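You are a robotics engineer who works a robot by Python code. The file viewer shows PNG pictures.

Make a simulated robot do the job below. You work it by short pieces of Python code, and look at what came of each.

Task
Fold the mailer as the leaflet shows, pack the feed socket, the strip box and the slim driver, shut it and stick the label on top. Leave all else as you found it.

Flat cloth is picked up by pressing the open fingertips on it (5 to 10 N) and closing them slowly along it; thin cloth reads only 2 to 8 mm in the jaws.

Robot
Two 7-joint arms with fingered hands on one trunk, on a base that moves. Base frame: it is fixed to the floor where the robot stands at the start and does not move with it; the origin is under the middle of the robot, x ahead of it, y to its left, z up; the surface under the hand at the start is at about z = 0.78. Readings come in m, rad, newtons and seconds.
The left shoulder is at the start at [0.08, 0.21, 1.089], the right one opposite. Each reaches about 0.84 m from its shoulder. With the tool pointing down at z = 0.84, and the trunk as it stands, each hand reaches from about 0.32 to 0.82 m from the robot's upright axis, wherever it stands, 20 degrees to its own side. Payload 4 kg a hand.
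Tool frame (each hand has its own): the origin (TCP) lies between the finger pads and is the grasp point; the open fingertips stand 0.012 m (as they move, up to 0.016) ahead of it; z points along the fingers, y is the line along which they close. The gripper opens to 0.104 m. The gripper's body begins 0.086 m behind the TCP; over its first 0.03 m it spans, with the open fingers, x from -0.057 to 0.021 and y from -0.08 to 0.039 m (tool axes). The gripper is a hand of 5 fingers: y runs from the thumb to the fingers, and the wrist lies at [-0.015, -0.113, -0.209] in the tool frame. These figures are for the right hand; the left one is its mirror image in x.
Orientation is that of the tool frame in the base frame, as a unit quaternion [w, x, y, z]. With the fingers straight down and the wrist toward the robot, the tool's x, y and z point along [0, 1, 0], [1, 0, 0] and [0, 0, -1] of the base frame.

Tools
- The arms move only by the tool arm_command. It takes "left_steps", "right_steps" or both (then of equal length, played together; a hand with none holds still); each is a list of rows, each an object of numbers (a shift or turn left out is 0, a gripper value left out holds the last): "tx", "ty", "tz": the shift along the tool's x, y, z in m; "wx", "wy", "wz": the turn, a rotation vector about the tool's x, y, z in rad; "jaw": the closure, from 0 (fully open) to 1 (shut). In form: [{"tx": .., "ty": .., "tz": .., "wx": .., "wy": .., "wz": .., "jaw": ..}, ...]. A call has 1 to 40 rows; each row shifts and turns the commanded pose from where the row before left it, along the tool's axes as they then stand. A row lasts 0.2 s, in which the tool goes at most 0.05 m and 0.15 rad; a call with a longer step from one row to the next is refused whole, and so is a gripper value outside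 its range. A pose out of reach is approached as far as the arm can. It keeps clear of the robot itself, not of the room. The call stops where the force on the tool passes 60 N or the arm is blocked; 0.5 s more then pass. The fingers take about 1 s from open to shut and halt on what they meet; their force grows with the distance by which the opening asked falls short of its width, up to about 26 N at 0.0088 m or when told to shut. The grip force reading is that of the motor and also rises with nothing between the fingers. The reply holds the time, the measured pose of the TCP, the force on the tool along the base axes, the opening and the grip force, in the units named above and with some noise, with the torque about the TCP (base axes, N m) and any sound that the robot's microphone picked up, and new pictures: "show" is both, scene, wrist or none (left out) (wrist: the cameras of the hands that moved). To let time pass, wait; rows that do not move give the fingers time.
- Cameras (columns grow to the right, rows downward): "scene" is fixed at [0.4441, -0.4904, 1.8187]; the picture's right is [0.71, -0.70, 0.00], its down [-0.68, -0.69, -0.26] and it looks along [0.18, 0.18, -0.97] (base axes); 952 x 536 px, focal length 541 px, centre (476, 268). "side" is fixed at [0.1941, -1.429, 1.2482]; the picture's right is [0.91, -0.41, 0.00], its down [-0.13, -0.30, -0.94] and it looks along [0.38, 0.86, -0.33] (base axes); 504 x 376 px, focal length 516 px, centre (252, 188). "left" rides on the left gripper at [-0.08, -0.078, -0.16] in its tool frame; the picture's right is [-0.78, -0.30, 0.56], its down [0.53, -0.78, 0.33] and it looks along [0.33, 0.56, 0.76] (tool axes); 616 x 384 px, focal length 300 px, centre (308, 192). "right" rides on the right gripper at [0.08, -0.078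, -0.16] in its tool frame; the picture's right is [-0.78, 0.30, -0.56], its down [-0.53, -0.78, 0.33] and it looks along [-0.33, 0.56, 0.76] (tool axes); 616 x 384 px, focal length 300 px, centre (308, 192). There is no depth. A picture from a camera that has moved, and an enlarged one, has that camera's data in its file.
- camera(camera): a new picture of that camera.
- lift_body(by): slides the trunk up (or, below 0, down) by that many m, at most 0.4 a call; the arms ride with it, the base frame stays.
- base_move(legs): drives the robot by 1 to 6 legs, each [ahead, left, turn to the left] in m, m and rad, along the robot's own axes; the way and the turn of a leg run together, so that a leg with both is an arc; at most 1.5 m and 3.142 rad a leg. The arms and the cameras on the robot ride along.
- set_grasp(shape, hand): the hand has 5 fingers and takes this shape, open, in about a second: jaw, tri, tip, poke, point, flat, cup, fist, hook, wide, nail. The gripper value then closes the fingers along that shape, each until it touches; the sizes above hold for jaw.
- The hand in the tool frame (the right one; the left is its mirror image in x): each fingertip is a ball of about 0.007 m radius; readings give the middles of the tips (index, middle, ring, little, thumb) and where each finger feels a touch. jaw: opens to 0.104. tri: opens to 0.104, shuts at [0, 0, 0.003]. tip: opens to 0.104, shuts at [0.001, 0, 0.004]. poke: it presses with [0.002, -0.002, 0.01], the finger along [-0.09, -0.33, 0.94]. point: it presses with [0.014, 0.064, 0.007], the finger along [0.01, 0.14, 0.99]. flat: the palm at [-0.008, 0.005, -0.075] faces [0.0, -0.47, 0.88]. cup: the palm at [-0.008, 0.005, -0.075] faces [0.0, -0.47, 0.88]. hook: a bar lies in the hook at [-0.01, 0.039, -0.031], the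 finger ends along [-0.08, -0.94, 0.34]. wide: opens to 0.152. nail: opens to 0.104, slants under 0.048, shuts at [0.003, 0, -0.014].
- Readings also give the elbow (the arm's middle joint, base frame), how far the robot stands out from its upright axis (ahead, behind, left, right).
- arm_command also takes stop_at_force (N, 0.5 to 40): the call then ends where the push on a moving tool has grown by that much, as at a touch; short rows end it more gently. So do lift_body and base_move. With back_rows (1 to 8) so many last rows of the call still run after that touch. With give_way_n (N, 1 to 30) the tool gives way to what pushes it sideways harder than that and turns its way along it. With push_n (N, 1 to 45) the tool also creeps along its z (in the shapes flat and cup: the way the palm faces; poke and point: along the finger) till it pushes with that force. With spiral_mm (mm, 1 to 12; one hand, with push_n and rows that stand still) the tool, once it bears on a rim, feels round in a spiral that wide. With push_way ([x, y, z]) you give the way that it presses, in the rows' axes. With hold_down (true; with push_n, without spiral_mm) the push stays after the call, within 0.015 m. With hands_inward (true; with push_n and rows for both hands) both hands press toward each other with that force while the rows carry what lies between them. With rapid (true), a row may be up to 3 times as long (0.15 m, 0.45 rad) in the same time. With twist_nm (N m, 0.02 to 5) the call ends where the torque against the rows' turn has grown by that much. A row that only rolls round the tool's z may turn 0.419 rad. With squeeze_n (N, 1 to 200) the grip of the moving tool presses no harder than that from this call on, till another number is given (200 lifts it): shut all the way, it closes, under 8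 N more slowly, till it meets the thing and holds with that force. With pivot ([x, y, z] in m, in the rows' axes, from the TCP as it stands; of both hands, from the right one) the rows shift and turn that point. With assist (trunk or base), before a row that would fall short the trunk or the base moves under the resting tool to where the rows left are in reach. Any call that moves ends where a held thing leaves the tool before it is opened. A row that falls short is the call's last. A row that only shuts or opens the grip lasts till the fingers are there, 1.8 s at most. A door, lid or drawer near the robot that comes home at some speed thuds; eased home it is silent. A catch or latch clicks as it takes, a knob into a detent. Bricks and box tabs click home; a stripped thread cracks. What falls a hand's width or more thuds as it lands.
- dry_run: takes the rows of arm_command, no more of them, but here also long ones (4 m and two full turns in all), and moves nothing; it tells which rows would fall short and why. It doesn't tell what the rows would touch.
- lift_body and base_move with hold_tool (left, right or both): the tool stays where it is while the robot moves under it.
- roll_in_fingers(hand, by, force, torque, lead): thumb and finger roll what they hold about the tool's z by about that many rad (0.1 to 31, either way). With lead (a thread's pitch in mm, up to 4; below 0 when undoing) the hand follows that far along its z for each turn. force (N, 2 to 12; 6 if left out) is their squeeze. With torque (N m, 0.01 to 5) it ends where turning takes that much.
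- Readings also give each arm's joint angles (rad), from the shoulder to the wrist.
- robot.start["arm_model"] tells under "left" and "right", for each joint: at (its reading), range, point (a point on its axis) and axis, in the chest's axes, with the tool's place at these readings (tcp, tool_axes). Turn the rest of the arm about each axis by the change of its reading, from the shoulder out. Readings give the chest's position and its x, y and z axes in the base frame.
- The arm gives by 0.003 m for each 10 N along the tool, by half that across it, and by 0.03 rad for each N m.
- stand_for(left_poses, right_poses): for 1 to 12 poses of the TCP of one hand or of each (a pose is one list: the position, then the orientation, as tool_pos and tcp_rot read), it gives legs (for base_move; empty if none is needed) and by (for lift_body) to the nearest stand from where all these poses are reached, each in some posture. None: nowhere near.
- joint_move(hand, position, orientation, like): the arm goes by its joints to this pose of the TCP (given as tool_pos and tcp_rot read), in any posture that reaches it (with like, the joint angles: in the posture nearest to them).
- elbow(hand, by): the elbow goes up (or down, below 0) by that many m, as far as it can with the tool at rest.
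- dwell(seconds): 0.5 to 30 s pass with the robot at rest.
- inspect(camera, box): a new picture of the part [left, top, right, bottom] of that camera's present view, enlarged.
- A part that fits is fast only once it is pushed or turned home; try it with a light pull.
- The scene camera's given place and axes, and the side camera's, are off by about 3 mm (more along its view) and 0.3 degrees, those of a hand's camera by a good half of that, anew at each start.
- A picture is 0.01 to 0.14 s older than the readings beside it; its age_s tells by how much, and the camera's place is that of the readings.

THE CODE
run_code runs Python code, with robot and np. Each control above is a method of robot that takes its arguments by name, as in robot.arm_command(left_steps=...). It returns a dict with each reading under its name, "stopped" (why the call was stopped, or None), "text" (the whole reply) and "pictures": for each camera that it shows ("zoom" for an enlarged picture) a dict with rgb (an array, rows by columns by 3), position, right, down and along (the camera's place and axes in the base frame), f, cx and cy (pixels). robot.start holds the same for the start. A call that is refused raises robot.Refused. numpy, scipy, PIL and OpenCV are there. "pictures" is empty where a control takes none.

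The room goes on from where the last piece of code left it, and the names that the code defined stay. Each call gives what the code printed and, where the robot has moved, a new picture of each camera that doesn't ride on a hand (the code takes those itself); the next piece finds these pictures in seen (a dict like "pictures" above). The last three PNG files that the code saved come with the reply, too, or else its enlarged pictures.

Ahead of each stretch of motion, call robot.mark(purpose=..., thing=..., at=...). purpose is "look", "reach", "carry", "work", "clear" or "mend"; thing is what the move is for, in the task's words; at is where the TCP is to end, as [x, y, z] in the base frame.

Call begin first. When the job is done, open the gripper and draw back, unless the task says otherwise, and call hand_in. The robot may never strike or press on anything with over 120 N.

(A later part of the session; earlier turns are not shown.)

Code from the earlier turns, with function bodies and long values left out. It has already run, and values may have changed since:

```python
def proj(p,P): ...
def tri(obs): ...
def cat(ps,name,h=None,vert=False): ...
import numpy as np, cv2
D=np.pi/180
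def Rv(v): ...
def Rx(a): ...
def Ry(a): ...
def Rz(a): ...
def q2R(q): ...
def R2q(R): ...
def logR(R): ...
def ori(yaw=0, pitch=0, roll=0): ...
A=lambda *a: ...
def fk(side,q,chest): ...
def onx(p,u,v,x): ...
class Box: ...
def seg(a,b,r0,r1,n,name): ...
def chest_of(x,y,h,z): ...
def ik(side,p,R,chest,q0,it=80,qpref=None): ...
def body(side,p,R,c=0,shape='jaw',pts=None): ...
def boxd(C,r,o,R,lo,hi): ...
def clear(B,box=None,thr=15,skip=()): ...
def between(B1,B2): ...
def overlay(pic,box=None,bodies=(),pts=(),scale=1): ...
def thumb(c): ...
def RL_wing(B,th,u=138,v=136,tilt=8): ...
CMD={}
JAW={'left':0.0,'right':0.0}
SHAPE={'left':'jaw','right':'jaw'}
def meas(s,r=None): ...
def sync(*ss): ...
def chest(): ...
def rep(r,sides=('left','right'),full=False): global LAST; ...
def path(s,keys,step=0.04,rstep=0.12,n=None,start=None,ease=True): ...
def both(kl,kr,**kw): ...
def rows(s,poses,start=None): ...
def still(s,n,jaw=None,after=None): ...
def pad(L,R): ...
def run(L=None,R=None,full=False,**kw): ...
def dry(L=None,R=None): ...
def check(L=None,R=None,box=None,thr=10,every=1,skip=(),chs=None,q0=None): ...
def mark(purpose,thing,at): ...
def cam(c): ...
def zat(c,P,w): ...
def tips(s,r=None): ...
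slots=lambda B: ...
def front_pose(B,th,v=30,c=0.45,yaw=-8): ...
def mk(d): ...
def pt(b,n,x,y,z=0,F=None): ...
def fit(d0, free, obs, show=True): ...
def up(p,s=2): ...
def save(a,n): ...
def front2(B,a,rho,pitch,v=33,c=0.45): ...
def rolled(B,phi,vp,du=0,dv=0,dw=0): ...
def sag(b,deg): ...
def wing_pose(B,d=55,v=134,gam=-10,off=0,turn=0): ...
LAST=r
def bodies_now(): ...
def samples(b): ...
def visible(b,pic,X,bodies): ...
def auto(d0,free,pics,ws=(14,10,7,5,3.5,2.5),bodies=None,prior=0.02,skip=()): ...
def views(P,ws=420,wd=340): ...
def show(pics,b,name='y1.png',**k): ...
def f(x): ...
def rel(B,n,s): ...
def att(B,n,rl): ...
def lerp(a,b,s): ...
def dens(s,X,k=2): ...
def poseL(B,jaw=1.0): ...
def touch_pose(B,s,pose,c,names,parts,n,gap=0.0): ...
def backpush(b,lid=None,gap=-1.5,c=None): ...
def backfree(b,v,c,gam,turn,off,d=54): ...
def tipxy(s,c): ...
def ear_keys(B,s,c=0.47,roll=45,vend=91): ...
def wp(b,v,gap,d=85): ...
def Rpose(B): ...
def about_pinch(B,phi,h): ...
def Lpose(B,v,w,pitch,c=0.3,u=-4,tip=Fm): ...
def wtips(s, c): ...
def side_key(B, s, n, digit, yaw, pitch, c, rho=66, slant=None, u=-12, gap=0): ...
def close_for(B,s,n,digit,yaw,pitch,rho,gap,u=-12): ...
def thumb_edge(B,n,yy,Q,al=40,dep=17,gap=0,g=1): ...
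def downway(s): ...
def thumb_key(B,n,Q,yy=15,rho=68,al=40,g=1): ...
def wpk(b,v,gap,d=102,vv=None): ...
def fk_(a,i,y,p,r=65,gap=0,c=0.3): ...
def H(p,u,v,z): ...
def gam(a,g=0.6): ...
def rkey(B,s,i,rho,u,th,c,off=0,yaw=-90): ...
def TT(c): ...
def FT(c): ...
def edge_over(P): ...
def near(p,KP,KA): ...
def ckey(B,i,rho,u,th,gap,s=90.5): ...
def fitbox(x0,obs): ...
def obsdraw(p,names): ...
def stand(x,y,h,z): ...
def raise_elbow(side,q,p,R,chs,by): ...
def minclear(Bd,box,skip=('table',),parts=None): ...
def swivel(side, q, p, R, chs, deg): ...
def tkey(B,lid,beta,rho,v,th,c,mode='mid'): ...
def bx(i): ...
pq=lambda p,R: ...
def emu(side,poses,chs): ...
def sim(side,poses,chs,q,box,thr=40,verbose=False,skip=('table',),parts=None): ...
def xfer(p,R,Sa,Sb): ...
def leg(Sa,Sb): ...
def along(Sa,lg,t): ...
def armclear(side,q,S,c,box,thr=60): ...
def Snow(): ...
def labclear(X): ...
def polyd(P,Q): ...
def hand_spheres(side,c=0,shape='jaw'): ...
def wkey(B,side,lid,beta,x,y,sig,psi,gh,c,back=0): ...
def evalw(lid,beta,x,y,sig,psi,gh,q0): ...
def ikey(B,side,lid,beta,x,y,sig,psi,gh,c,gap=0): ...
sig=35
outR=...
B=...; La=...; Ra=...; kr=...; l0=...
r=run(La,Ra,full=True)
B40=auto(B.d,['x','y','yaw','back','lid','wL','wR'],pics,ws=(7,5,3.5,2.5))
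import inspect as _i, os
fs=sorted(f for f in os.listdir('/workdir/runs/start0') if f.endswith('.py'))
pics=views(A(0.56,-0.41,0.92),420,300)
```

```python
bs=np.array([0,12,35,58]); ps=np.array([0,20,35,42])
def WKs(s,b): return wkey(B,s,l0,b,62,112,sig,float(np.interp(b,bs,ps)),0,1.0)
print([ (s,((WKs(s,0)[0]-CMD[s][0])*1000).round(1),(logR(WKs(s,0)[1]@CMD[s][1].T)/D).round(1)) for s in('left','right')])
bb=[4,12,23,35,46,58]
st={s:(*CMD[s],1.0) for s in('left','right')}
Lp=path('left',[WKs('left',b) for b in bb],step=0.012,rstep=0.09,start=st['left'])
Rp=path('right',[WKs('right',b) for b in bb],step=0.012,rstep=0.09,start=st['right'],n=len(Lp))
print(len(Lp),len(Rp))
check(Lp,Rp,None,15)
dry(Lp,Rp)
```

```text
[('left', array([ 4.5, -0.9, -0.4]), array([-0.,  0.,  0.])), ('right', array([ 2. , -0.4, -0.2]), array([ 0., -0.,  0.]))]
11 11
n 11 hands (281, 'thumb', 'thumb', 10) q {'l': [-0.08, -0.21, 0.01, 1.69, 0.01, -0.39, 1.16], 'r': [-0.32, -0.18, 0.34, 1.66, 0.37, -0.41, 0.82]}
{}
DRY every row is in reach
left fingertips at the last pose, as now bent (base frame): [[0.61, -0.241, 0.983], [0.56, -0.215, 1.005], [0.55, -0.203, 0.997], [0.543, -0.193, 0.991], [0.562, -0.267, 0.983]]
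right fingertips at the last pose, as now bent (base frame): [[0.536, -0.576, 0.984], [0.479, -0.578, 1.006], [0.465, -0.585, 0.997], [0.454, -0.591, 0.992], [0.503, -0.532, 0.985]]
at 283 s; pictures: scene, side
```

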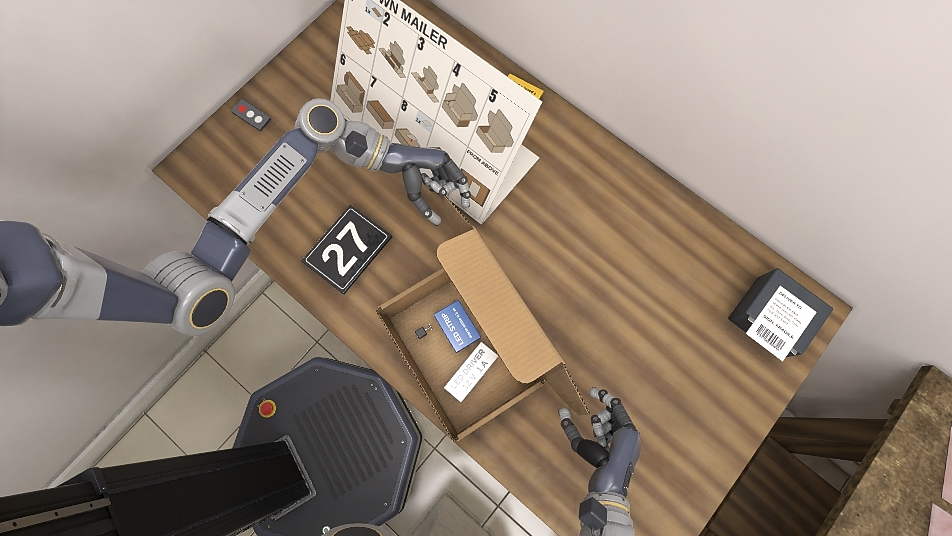

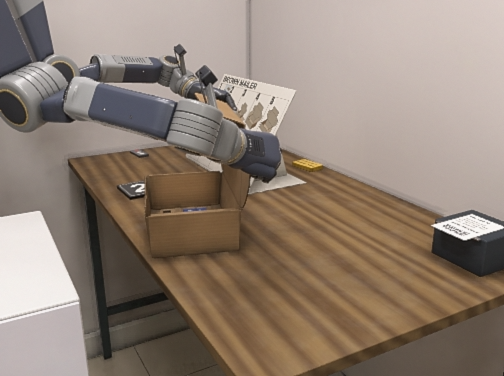

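```python
mark('work','mailer lid wings',Rp[-1][0])
r=run(still('left',1,0.8)+still('left',2,1.0),still('right',1,0.8)+still('right',2,1.0),squeeze_n=10)
if not r['stopped'] and max(r['left_gripper_width'],r['right_gripper_width'])<0.008:
    r=run(Lp,Rp,full=True)
pics=views(A(0.56,-0.41,0.92),420,300)
d=dict(B.d); d.update(wL=58,wR=58)
B41=auto(d,['x','y','yaw','front','back','lid','tuck','wL','wR'],pics); show(pics,B41,'y1.png')
```

```text
t 286.1 stopped None ["left joints allow a turn about the tool's z of: [1.047, -2.443]", "right joints allow a turn about the tool's z of: [2.269, -0.698]"]
  l [ 0.6384 -0.2333  0.982 ] dev [-1.   1.7 -0.1] [ 0.1 -0.   0.2] F [-0.4, -2.1, 0.6] w 0.0 g 9.9 el [ 0.27 -0.11  1.1 ] {'left_mean force': [0.0, -0.13, -0.08], 'left_touch': [[-0.0026, -0.001, 0.0038], None, None, None, [0.0001, -0.004, 0.0032]]}
  r [ 0.5607 -0.5944  0.9826] dev [-1.   0.2  0.8] [ 0.1 -0.1 -0.3] F [0.3, 0.7, 0.1] w 0.0001 g 9.8 el [ 0.21 -0.52  1.11] {'right_mean force': [-0.07, -0.02, -0.06], 'right_touch': [[0.0024, 0.0012, 0.0042], None, None, None, [0.0005, -0.0028, 0.0028]]}
t 288.9 stopped None ["left joints allow a turn about the tool's z of: [0.175, -2.618]", "right joints allow a turn about the tool's z of: [2.793, 0.0]"]
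  l [ 0.5863 -0.2483  0.9859] dev [ 0.2  3.4 -0.1] [ 0.1 -0.2  0.5] F [0.6, 4.4, -0.5] w 0.0 g 10.0 el [ 0.11 -0.06  1.1 ] {'left_touch': [[-0.006, 0.0014, 0.0052], None, None, None, [-0.0011, -0.0037, 0.0009]]}
    q [-0.038, -0.218, -0.019, 1.698, 0.003, -0.38, 1.162] tips [[-0.0057, 0.0052, 0.0047], [0.0095, -0.0022, -0.0589], [0.0254, -0.0045, -0.066], [0.0375, -0.0044, -0.0701], [-0.0025, -0.0091, 0.0023]] T [0.02, 0.0, 0.11]
  r [ 0.5166 -0.5583  0.9872] dev [-1.5 -2.2  1.2] [-0.1 -0.2 -0.1] F [-1.9, -3.5, -1.1] w 0.0001 g 9.5 el [ 0.01 -0.49  1.1 ] {'right_touch': [[0.0028, 0.0032, 0.0058], None, None, None, [-0.0001, -0.0009, 0.0022]]}
    q [-0.288, -0.188, 0.323, 1.67, 0.4, -0.415, 0.791] tips [[0.0034, 0.0074, 0.0049], [-0.0096, -0.0019, -0.0592], [-0.0259, -0.0039, -0.0648], [-0.0369, -0.0049, -0.0711], [0.0005, -0.0058, 0.003]] T [0.01, 0.0, -0.03]
{'x': 0.4959, 'y': -0.3913, 'yaw': -11.8, 'front': 89.2, 'back': 84.9, 'eBL': 91.3, 'eFL': 94.0, 'eBR': 91.5, 'eFR': 88.4, 'sL': 90.8, 'z': 0, 'rol': 0, 'pitch': 0, 'iL': 180.2, 'wL': 53.7, 'sR': 90.5, 'iR': 180.5, 'lid': -1.4, 'tuck': 71.9, 'wR': 53.9} inl 0.89 n 489
at 289 s; pictures: scene, side, y1.png
```

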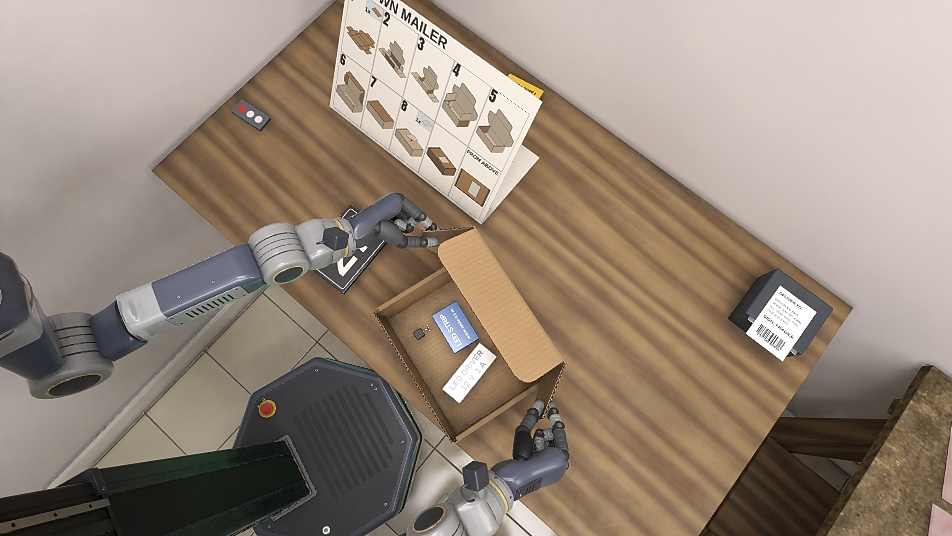

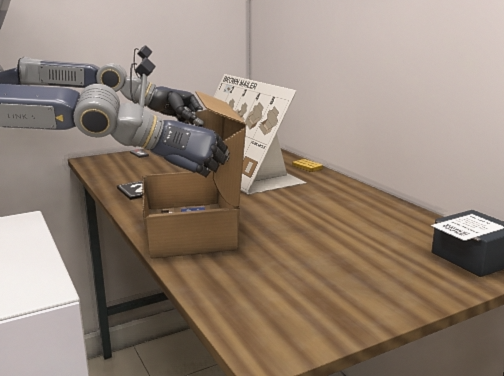

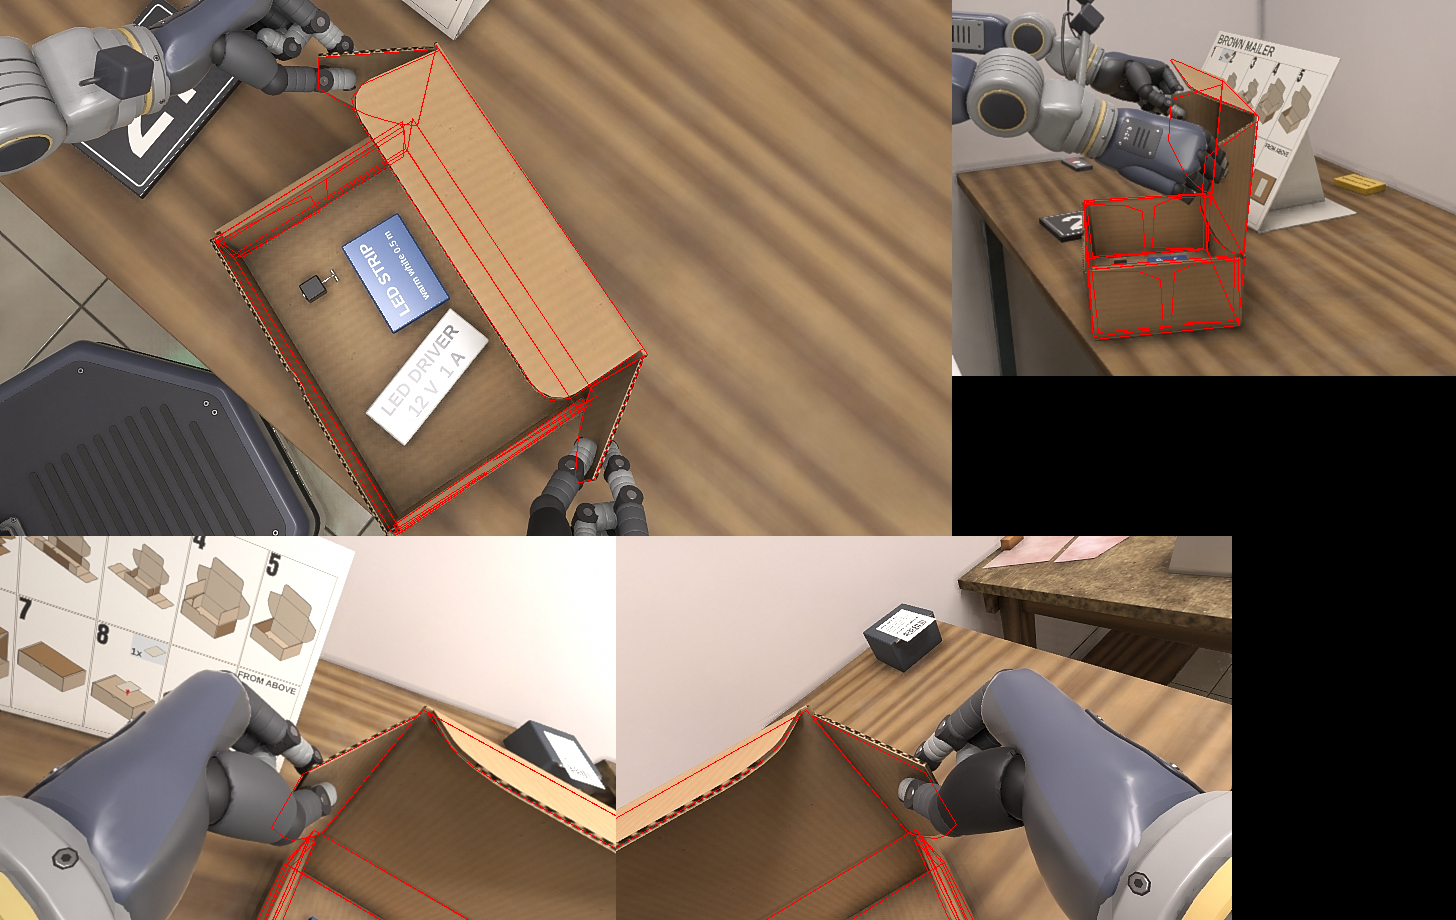

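```python
B=B41; l1=-1.4
K2=[(64,41,61.5,1.0),(74,37,60,0.8),(87,31,58,0.62),(101,25,57,0.62)]
def IK2(s,k,lid=None): return ikey(B,s,l1 if lid is None else lid,k[0],k[2],112,sig,k[1],0,k[3])
for s in('left','right'):
    print(s,[B.L(IK2(s,k)[0]).round(1) for k in K2],'now cmd',B.L(CMD[s][0]).round(1),'meas',B.L(meas(s)[0]).round(1))
    p,R=meas(s); tips=np.array(LAST[s+'_fingertips'])@R.T+p
    Rf,o=B.frames()['w'+s[0].upper()]; print('   tips in wing frame',((tips-o)@Rf*1000).round(1)[[0,4,1]])
Lp=path('left',[IK2('left',k) for k in K2],step=0.008,rstep=0.06)
Rp=path('right',[IK2('right',k) for k in K2],step=0.008,rstep=0.06,n=len(Lp))
print(len(Lp),len(Rp))
check(Lp,Rp,B.w(wL=100,wR=100),8,skip=('wL','wR'))
dry(Lp,Rp)
```

```text
left [array([ 48.6, 154. , 207.1]), array([ 36.5, 138.4, 207.5]), array([ 25.7, 122.1, 207.7]), array([ 24.8, 110.6, 207.7])] now cmd [ 59.8 155.1 203.5] meas [ 59.2 158.5 203.4]
   tips in wing frame [[  52.8 -113.9   -4.1]
 [  59.3 -111.1    8.9]
 [ 115.8 -132.5   -8. ]]
right [array([  48.6, -154. ,  207.1]), array([  36.5, -138.4,  207.5]), array([  25.7, -122.1,  207.7]), array([  24.8, -110.6,  207.7])] now cmd [  55.4 -156.7  203.5] meas [  54.4 -159.2  204.7]
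   tips in wing frame [[ 57.9 112.8  -4.7]
 [ 63.4 110.1   7.5]
 [120.7 133.3  -5.4]]
10 10
n 10 hands (177, 'thumb', 'thumb', 9) q {'l': [-0.4, -0.26, 0.29, 1.73, 0.58, -0.45, 0.6], 'r': [-0.47, -0.2, 0.51, 1.68, 0.88, -0.6, 0.26]}
{}
DRY every row is in reach
left fingertips at the last pose, as now bent (base frame): [[0.548, -0.293, 0.99], [0.528, -0.236, 1.016], [0.522, -0.222, 1.007], [0.519, -0.213, 0.999], [0.534, -0.293, 0.99]]
right fingertips at the last pose, as now bent (base frame): [[0.506, -0.504, 0.99], [0.463, -0.547, 1.017], [0.453, -0.557, 1.007], [0.445, -0.566, 1.001], [0.493, -0.499, 0.99]]
at 289 s; pictures: scene, side
```

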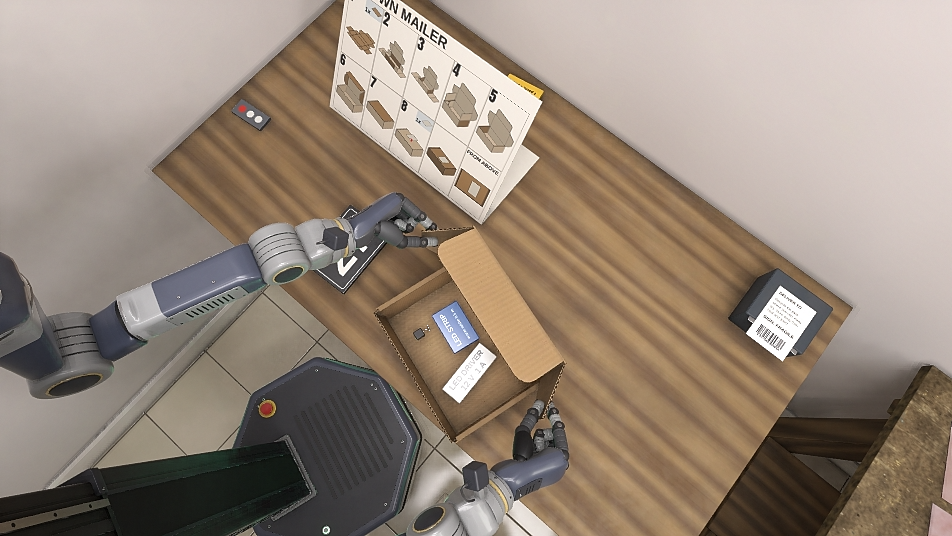

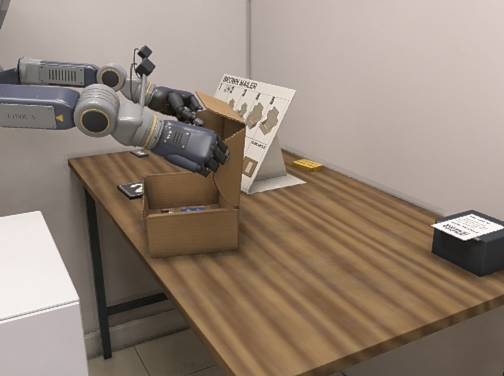

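```python
XW={'left':56,'right':58}
K2=[(65,41,1.0),(75,37,0.8),(88,31,0.62),(102,25,0.62)]
def IK2(s,k,lid=None,y=110): return ikey(B,s,l1 if lid is None else lid,k[0],XW[s],y,sig,k[1],0,k[2])
Lp=path('left',[IK2('left',k) for k in K2],step=0.008,rstep=0.06)
Rp=path('right',[IK2('right',k) for k in K2],step=0.008,rstep=0.06,n=len(Lp))
mark('work','mailer lid wings',Rp[-1][0])
r=run(Lp,Rp,full=True)
pics=views(A(0.53,-0.40,0.92),380,260)
d=dict(B.d); d.update(wL=96,wR=96)
B42=auto(d,['x','y','yaw','front','back','lid','tuck','wL','wR'],pics); show(pics,B42,'y1.png')
for s in('left','right'):
    p,R=meas(s); tips=np.array(LAST[s+'_fingertips'])@R.T+p
    Rf,o=B42.frames()['w'+s[0].upper()]; print('   tips in wing frame',((tips-o)@Rf*1000).round(1)[[0,4,1]])
```

```text
t 291.1 stopped None ["left joints allow a turn about the tool's z of: [0.0, -2.793]", "right joints allow a turn about the tool's z of: [2.094, 0.0]"]
  l [ 0.5428 -0.2872  0.9883] dev [-0.6  1.8  0.2] [0.1 0.  0.4] F [0.9, 2.4, 0.2] w 0.0435 g 0.1 el [ 0.11 -0.03  1.1 ] {'left_touch': [[-0.001, 0.0325, 0.0127], None, None, None, None]}
    q [-0.4, -0.265, 0.284, 1.728, 0.569, -0.433, 0.609] tips [[0.0013, 0.0295, 0.003], [0.0093, -0.0036, -0.0469], [0.0243, -0.0067, -0.0551], [0.037, -0.008, -0.0624], [0.0002, -0.0273, 0.0032]] T [0.01, -0.02, 0.06]
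  r [ 0.4954 -0.5051  0.9894] dev [-1.2 -1.9  1.1] [-0.2 -0.  -0.1] F [0.2, -2.1, -1.0] w 0.0435 g 0.0 el [ 0.   -0.51  1.1 ] {'right_touch': [[0.0025, 0.0313, 0.0122], None, None, None, None]}
    q [-0.55, -0.232, 0.56, 1.684, 0.89, -0.567, 0.279] tips [[-0.0019, 0.0283, 0.0038], [-0.0091, -0.0041, -0.0467], [-0.0251, -0.0066, -0.055], [-0.0357, -0.0084, -0.0623], [0.0001, -0.0282, 0.0024]] T [-0.02, 0.0, -0.07]
{'x': 0.4923, 'y': -0.3936, 'yaw': -11.1, 'front': 87.8, 'back': 91.7, 'eBL': 91.3, 'eFL': 94.0, 'eBR': 91.5, 'eFR': 88.4, 'sL': 90.8, 'z': 0, 'rol': 0, 'pitch': 0, 'iL': 180.2, 'wL': 100.1, 'sR': 90.5, 'iR': 180.5, 'lid': -11.2, 'tuck': 78.2, 'wR': 106.1} inl 0.87 n 568
   tips in wing frame [[  45.2 -108.9  -11. ]
 [  99.4 -101.2    4.2]
 [  91.6 -122.6  -47.1]]
   tips in wing frame [[ 50.8 108.2 -11.9]
 [106.2 102.   -2.2]
 [ 93.5 122.8 -52.1]]
at 292 s; pictures: scene, side, y1.png
```

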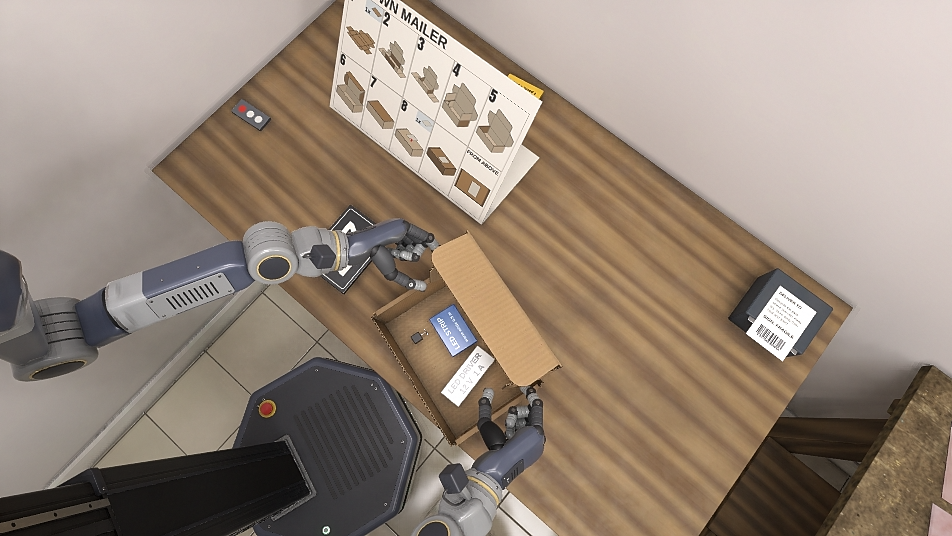

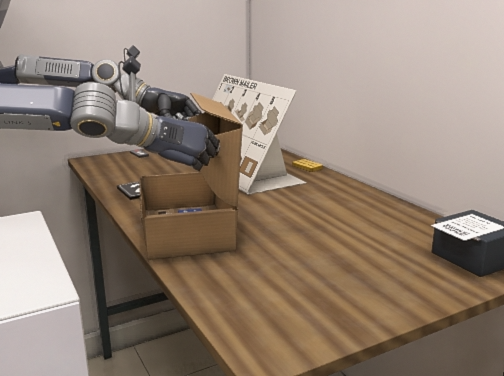

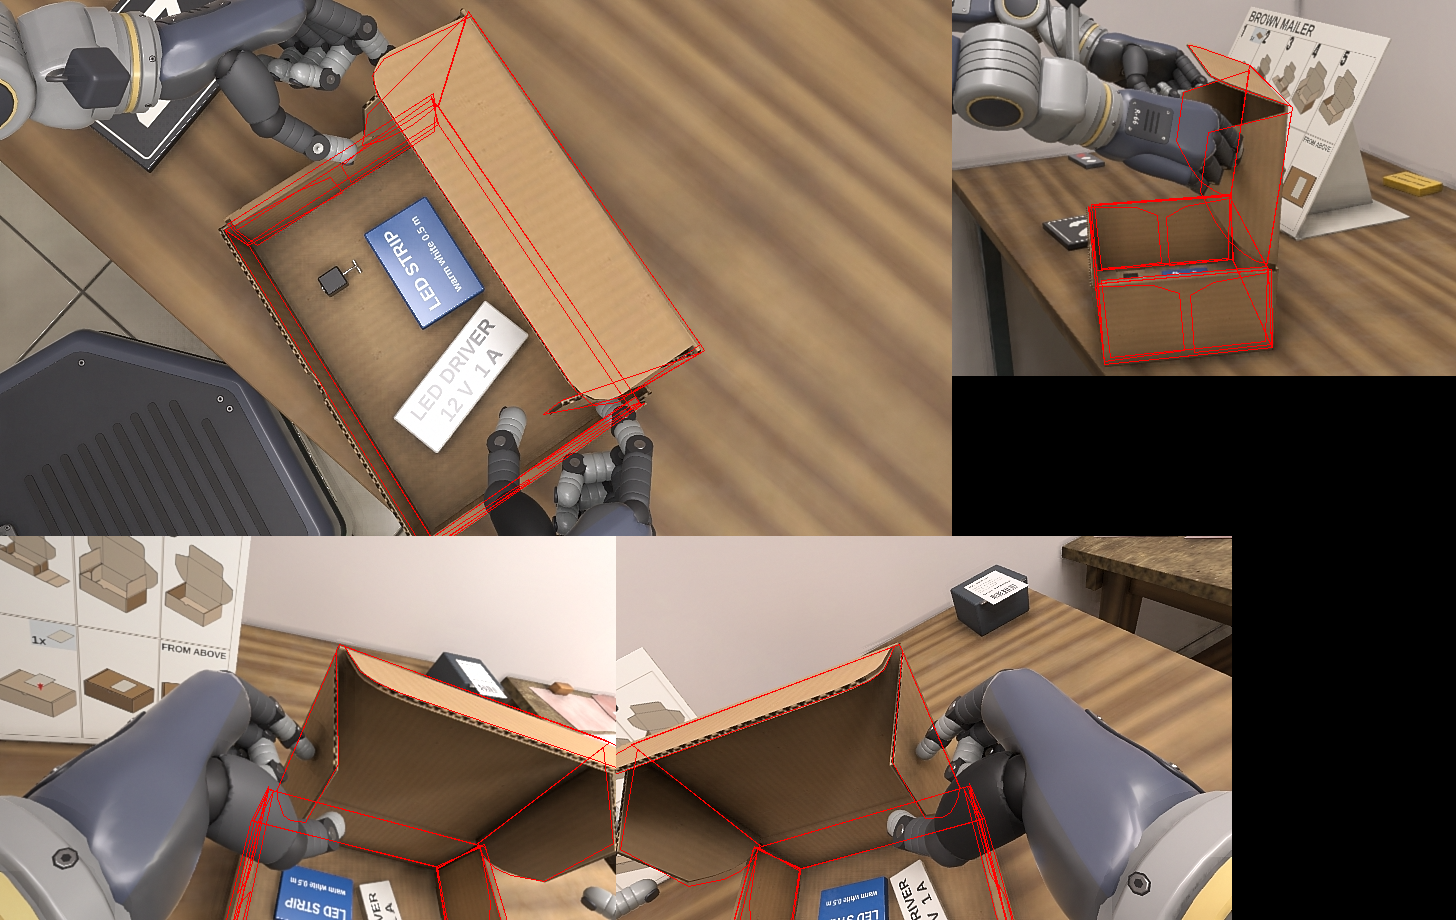

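```python
d=dict(B42.d); d.update(back=85,lid=-1,x=0.494,tuck=74)
B43=auto(d,['x','y','yaw','front','back','lid','tuck','wL','wR'],pics,ws=(7,5,3.5,2.5))
for s in('left','right'):
    p,R=meas(s); tips=np.array(LAST[s+'_fingertips'])@R.T+p
    Rf,o=B43.frames()['w'+s[0].upper()]; print('   tips in wing frame',((tips-o)@Rf*1000).round(1)[[0,4,1]])
z=[zat('scene',B43.W(70,-125,110),130),zat('side',B43.W(70,-125,110),110),zat('left',B43.W(60,-125,110),170),zat('right',B43.W(60,125,110),170)]
show(z,None,'y1.png'); show(z,B43,'y2.png')
```

```text
{'x': 0.4932, 'y': -0.3936, 'yaw': -11.0, 'front': 87.2, 'back': 91.8, 'eBL': 91.3, 'eFL': 94.0, 'eBR': 91.5, 'eFR': 88.4, 'sL': 90.8, 'z': 0, 'rol': 0, 'pitch': 0, 'iL': 180.2, 'wL': 100.3, 'sR': 90.5, 'iR': 180.5, 'lid': -11.0, 'tuck': 77.8, 'wR': 105.8} inl 0.88 n 565
   tips in wing frame [[  45.1 -109.1  -10.9]
 [  99.5 -101.6    4. ]
 [  91.3 -123.1  -47.3]]
   tips in wing frame [[ 51.1 108.3 -12. ]
 [106.5 102.4  -1.9]
 [ 94.  123.2 -51.8]]
at 292 s; pictures: y1.png, y2.png
```

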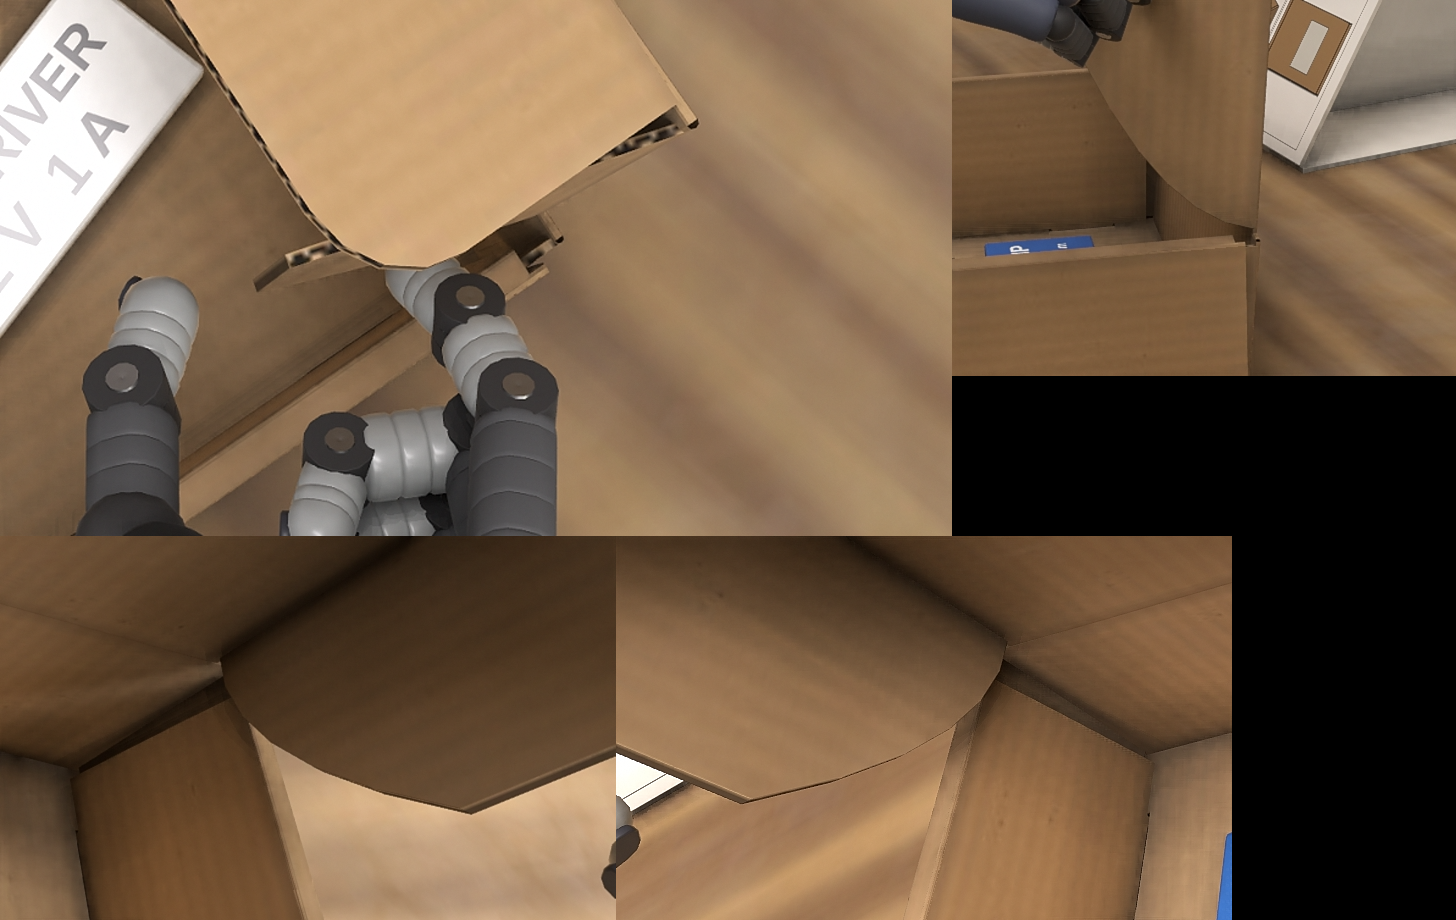

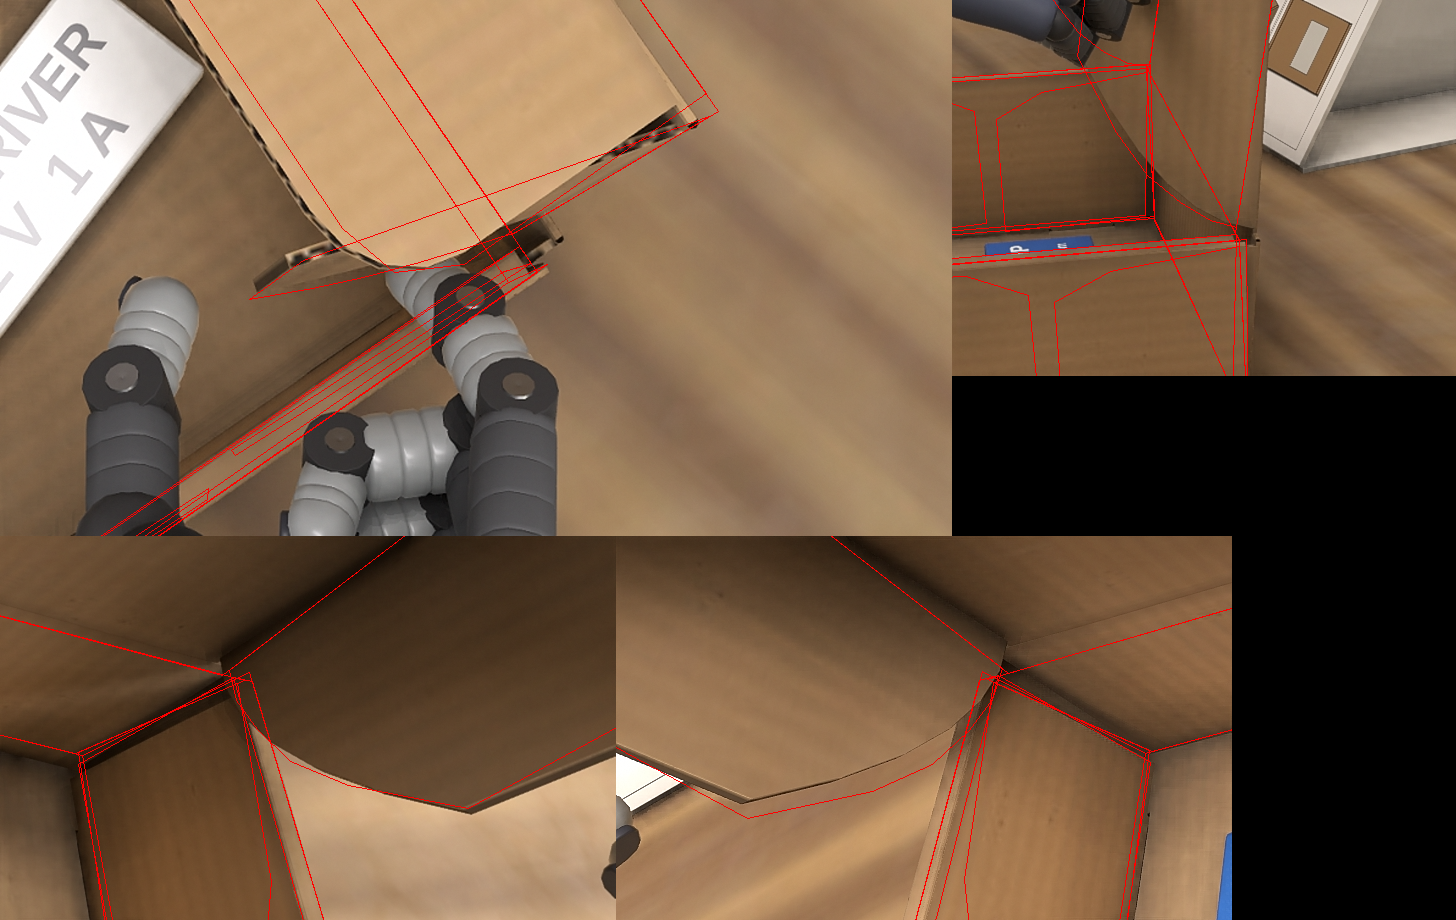

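```python
pics2=pics+z
d=dict(B42.d); d.update(back=85,lid=0,x=0.493,tuck=74,wL=100,wR=103)
B44=auto(d,['x','y','yaw','front','lid','tuck','wL','wR'],pics2,ws=(7,5,3.5,2.5),skip=('eBL','eBR','eFL','eFR'))
for s in('left','right'):
    p,R=meas(s); tips=np.array(LAST[s+'_fingertips'])@R.T+p
    Rf,o=B44.frames()['w'+s[0].upper()]; print('   tips in wing frame',((tips-o)@Rf*1000).round(1)[[0,4,1]], 'box',B44.L(tips[0]).round(1))
show(z,B44,'y2.png'); show(pics,B44,'y1.png')
```

```text
{'x': 0.4907, 'y': -0.3931, 'yaw': -11.4, 'front': 88.9, 'back': 85, 'eBL': 91.3, 'eFL': 94.0, 'eBR': 91.5, 'eFR': 88.4, 'sL': 90.8, 'z': 0, 'rol': 0, 'pitch': 0, 'iL': 180.2, 'wL': 97.0, 'sR': 90.5, 'iR': 180.5, 'lid': -1.4, 'tuck': 75.4, 'wR': 106.5} inl 0.88 n 619
   tips in wing frame [[  49.  -110.5   -9. ]
 [ 102.5 -105.6    9.3]
 [  96.6 -127.   -42.3]] box [ 57.6 125.  203. ]
   tips in wing frame [[ 52.7 110.2 -12.7]
 [108.4 106.8  -3.8]
 [ 94.1 127.7 -53.2]] box [  53.2 -119.2  203.2]
at 292 s; pictures: y2.png, y1.png
```

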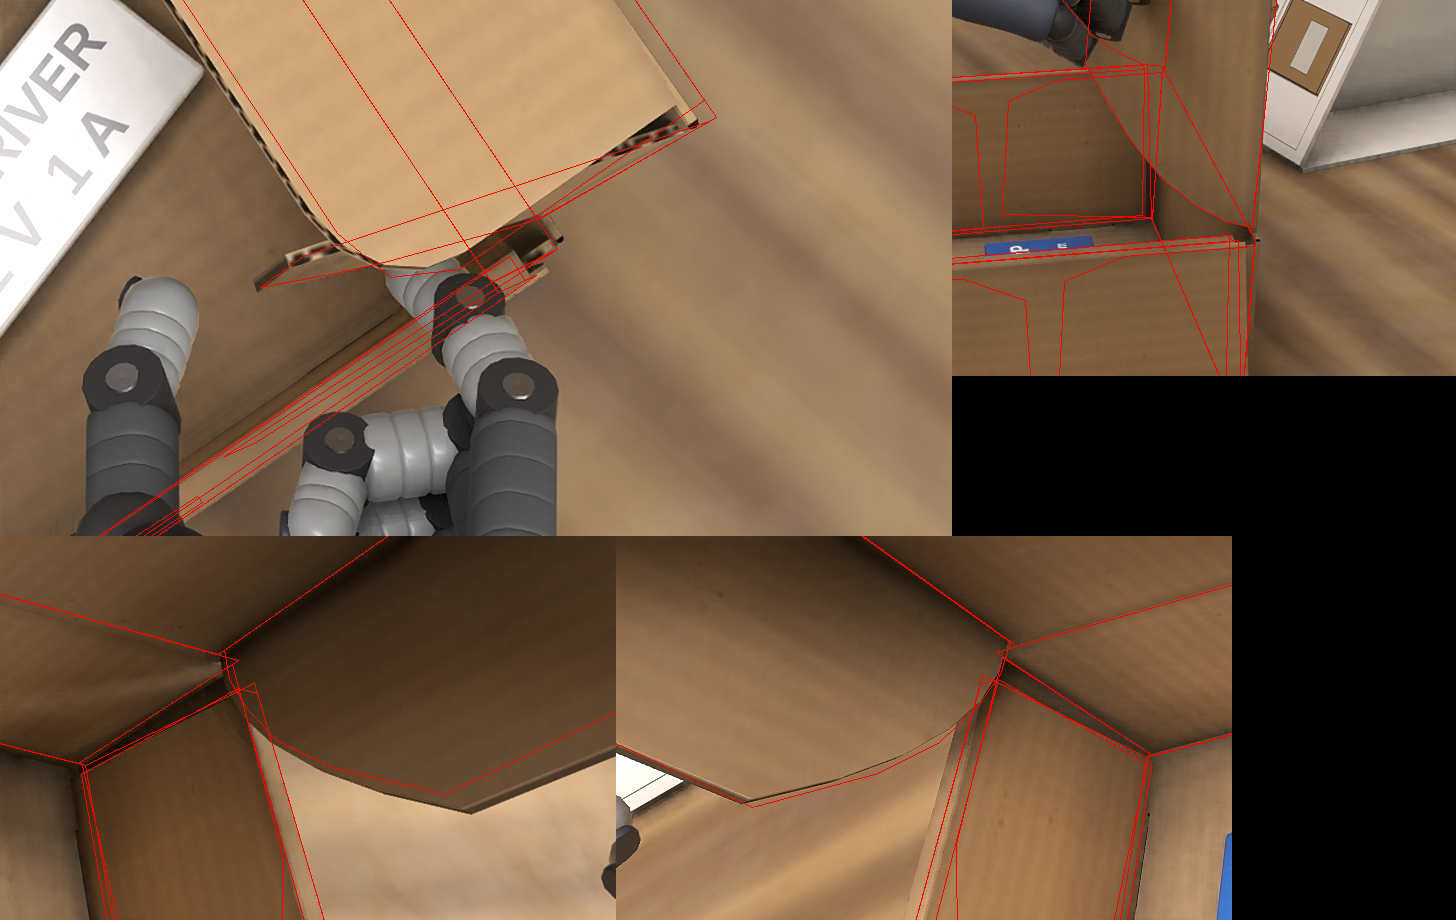

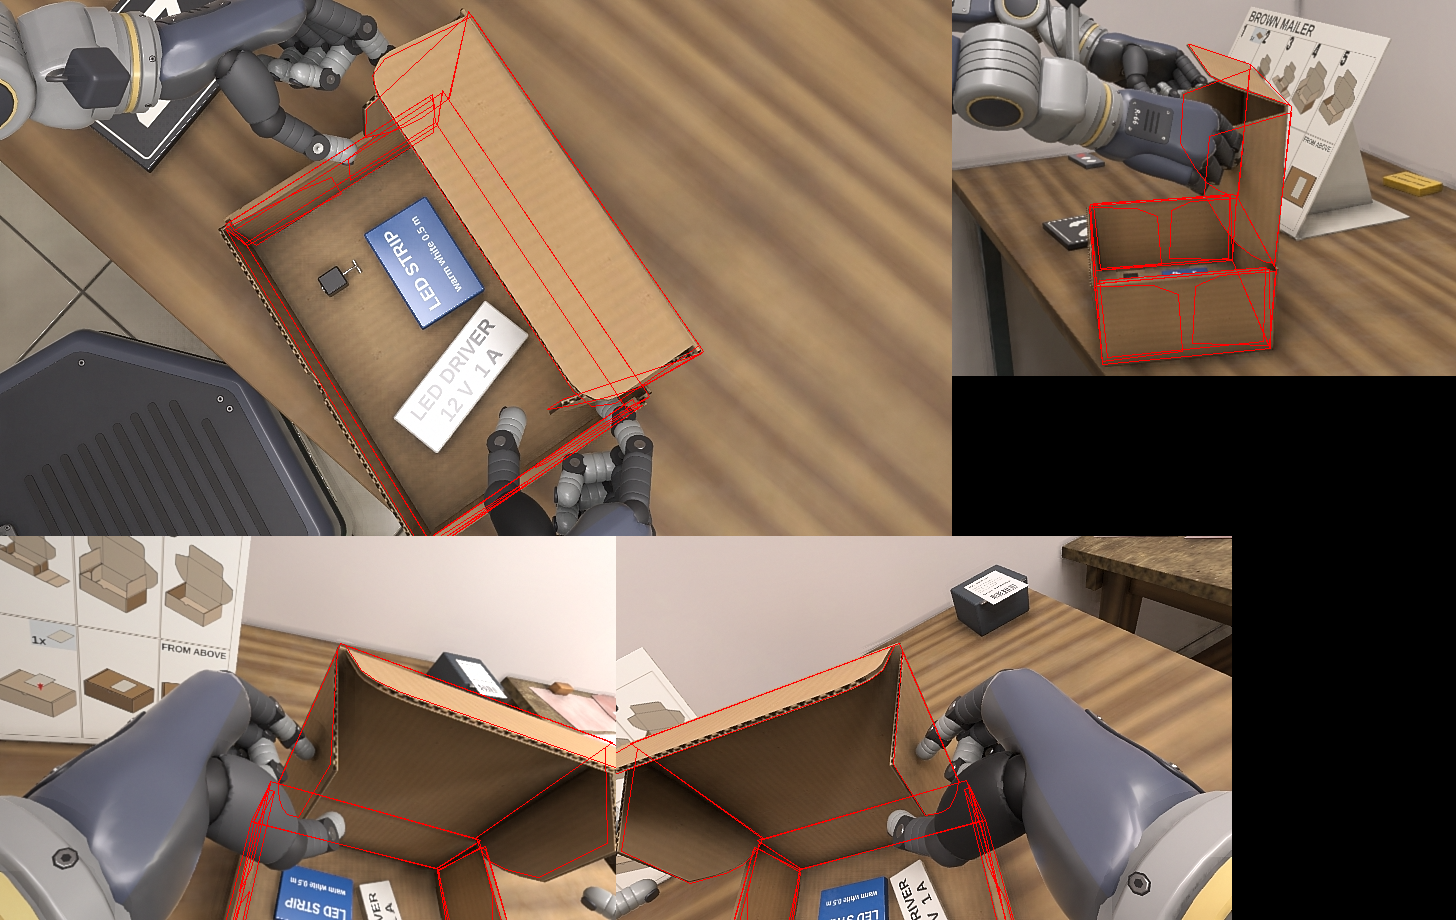

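```python
B=B44
hg=B.frames()['lid'][1]; print('hinge',B.L(hg))
def low(s,th,dpsi):
    g=1 if s=='left' else -1
    p,R=CMD[s]; t=A(0,0.0285,0.004); tip=p+R@t
    T=hg+B.R@Ry(-th)@B.R.T@(tip-hg); R2=Rz(g*dpsi)@R
    return (T-R2@t,R2,JAW[s])
ths=[8,16,25,34,43,52,60]
for dp in(0,-10):
    Lp=path('left',[low('left',t,dp*min(1,t/50)) for t in ths],step=0.011,rstep=0.06)
    Rp=path('right',[low('right',t,dp*min(1,t/50)) for t in ths],step=0.011,rstep=0.06,n=len(Lp))
    print(dp,len(Lp),B.L(Lp[-1][0]+Lp[-1][1]@A(0,0.0285,0.004)).round(1),B.L(Rp[-1][0]+Rp[-1][1]@A(0,0.0285,0.004)).round(1))
    check(Lp[-1:],Rp[-1:],B.w(lid=58.6),14)
    dry(Lp,Rp)
```

```text
hinge [ 9.46697054e+01 -5.76040298e-15  8.76651334e+01]
0 14 [-23.7 121.3 114. ] [ -25.7 -116.1  111. ]
n 1 hands (175, 'thumb', 'thumb', 0) q {'l': [-0.67, -0.48, 0.26, 1.54, 0.8, 0.02, 0.51], 'r': [-0.69, -0.47, 0.45, 1.49, 1.83, -0.22, -0.55]}
{'l thumb-tuck': '1@0[0-0]', 'l fing-wL': '-5@0[0-0]', 'r thumb-tuck': '-2@0[0-0]', 'r fing-wR': '-1@0[0-0]'}
DRY every row is in reach
left fingertips at the last pose, as now bent (base frame): [[0.488, -0.27, 0.895], [0.448, -0.231, 0.918], [0.442, -0.216, 0.909], [0.437, -0.204, 0.903], [0.435, -0.281, 0.896]]
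right fingertips at the last pose, as now bent (base frame): [[0.44, -0.501, 0.894], [0.388, -0.52, 0.916], [0.376, -0.531, 0.907], [0.368, -0.54, 0.902], [0.396, -0.469, 0.894]]
-10 14 [-23.7 121.3 114. ] [ -25.7 -116.1  111. ]
n 1 hands (193, 'thumb', 'thumb', 0) q {'l': [-0.81, -0.48, 0.46, 1.5, 1.82, -0.22, -0.52], 'r': [-0.64, -0.39, 0.59, 1.43, 1.62, -0.56, -0.5]}
{'l thumb-tuck': '9@0[0-0]', 'l fing-wL': '-5@0[0-0]', 'r thumb-tuck': '7@0[0-0]', 'r fing-wR': '-1@0[0-0]'}
DRY every row is in reach
left fingertips at the last pose, as now bent (base frame): [[0.488, -0.269, 0.895], [0.455, -0.225, 0.918], [0.451, -0.208, 0.909], [0.449, -0.196, 0.903], [0.434, -0.271, 0.896]]
right fingertips at the last pose, as now bent (base frame): [[0.439, -0.501, 0.894], [0.392, -0.529, 0.916], [0.382, -0.542, 0.907], [0.376, -0.553, 0.902], [0.391, -0.478, 0.894]]
at 292 s; pictures: scene, side
```

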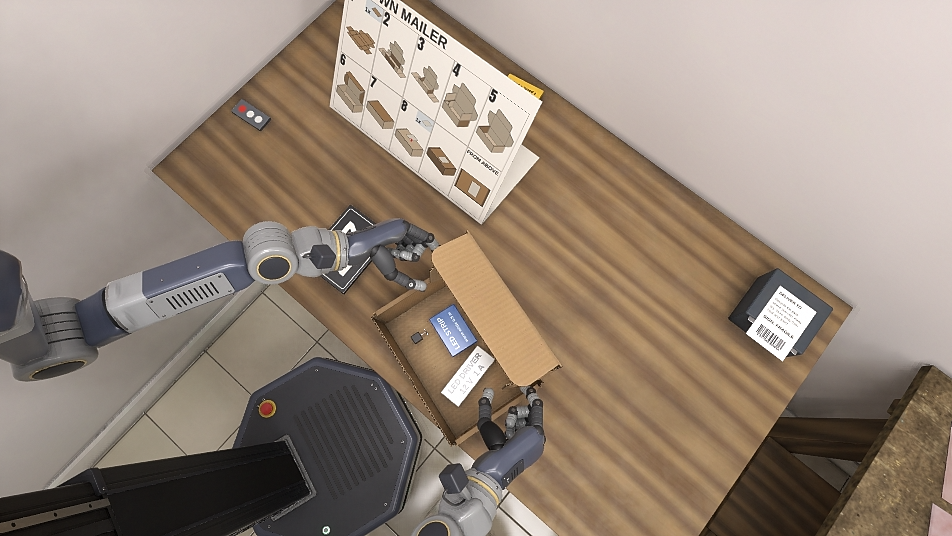

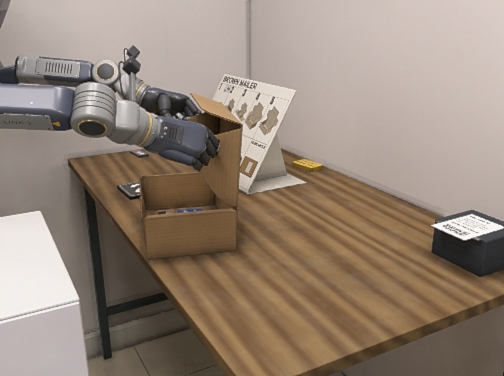

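```python
dp=-14
KL=[low('left',t,dp*min(1,t/50)) for t in ths]; KR=[low('right',t,dp*min(1,t/50)) for t in ths]
Lp=path('left',KL,step=0.011,rstep=0.06); Rp=path('right',KR,step=0.011,rstep=0.06,n=len(Lp))
check(Lp,Rp,None,70,skip=('table',))
mark('work','mailer lid',Rp[-1][0])
r=run(Lp[:7],Rp[:7],full=True)
pics=views(A(0.50,-0.40,0.92),380,260)
d=dict(B.d); d.update(lid=28,back=86)
B45=auto(d,['x','y','yaw','lid','tuck','wL','wR'],pics,skip=('eBL','eBR','eFL','eFR')); show(pics,B45,'y1.png')
for s in('left','right'):
    p,R=meas(s); tips=np.array(LAST[s+'_fingertips'])@R.T+p
    Rf,o=B45.frames()['w'+s[0].upper()]; print('   tips in wing frame',((tips-o)@Rf*1000).round(1)[[0,4,1]], 'box',B45.L(tips[0]).round(1))
```

```text
n 14 hands (176, 'thumb', 'thumb', 0) q {'l': [-0.7, -0.43, 0.49, 1.48, 1.66, -0.4, -0.48], 'r': [-0.59, -0.33, 0.65, 1.4, 1.54, -0.72, -0.52]}
{'r fore-cab': '21@13[7-13]', 'r wrist-cab': '18@13[7-13]'}
t 293.9 stopped None ["left joints allow a turn about the tool's z of: [0.0, -2.967]", "right joints allow a turn about the tool's z of: [0.0, -2.793]"]
  l [ 0.4897 -0.2736  0.9535] dev [-1.8  0.8 -1.2] [0.  0.  0.2] F [0.2, 0.2, 0.1] w 0.0413 g 0.0 el [0.1  0.03 1.13] {}
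    q [-0.737, -0.45, 0.497, 1.679, 1.11, -0.318, 0.175] tips [[0.0004, 0.0269, 0.0037], [0.0093, -0.0036, -0.0469], [0.0243, -0.0067, -0.0551], [0.037, -0.008, -0.0624], [0.0002, -0.0266, 0.0029]] T [0.01, 0.01, 0.0]
  r [ 0.442  -0.4979  0.9535] dev [-1.5 -1.3  0.4] [ 0.2 -0.1  0.3] F [-0.3, -1.1, 0.4] w 0.0407 g 0.0 el [-0.03 -0.52  1.11] {}
    q [-0.585, -0.353, 0.618, 1.613, 1.312, -0.634, -0.161] tips [[-0.0004, 0.0273, 0.0034], [-0.0078, -0.0036, -0.0461], [-0.0251, -0.0066, -0.055], [-0.0357, -0.0084, -0.0623], [0.0001, -0.0282, 0.0024]] T [-0.02, 0.0, 0.03]
{'x': 0.4894, 'y': -0.3949, 'yaw': -11.0, 'front': 88.9, 'back': 86, 'eBL': 91.3, 'eFL': 94.0, 'eBR': 91.5, 'eFR': 88.4, 'sL': 90.8, 'z': 0, 'rol': 0, 'pitch': 0, 'iL': 180.2, 'wL': 86.8, 'sR': 90.5, 'iR': 180.5, 'lid': 33.7, 'tuck': 43.8, 'wR': 91.6} inl 0.88 n 346
   tips in wing frame [[  37.7 -114.4    0.3]
 [  81.3 -140.5   16.9]
 [  65.5 -154.2  -34.6]] box [  3.8 123.9 168.5]
   tips in wing frame [[ 41.  116.5   5.1]
 [ 87.1 143.7  19.7]
 [ 66.3 156.9 -29.4]] box [  -0.  -115.8  168.7]
at 294 s; pictures: scene, side, y1.png
```

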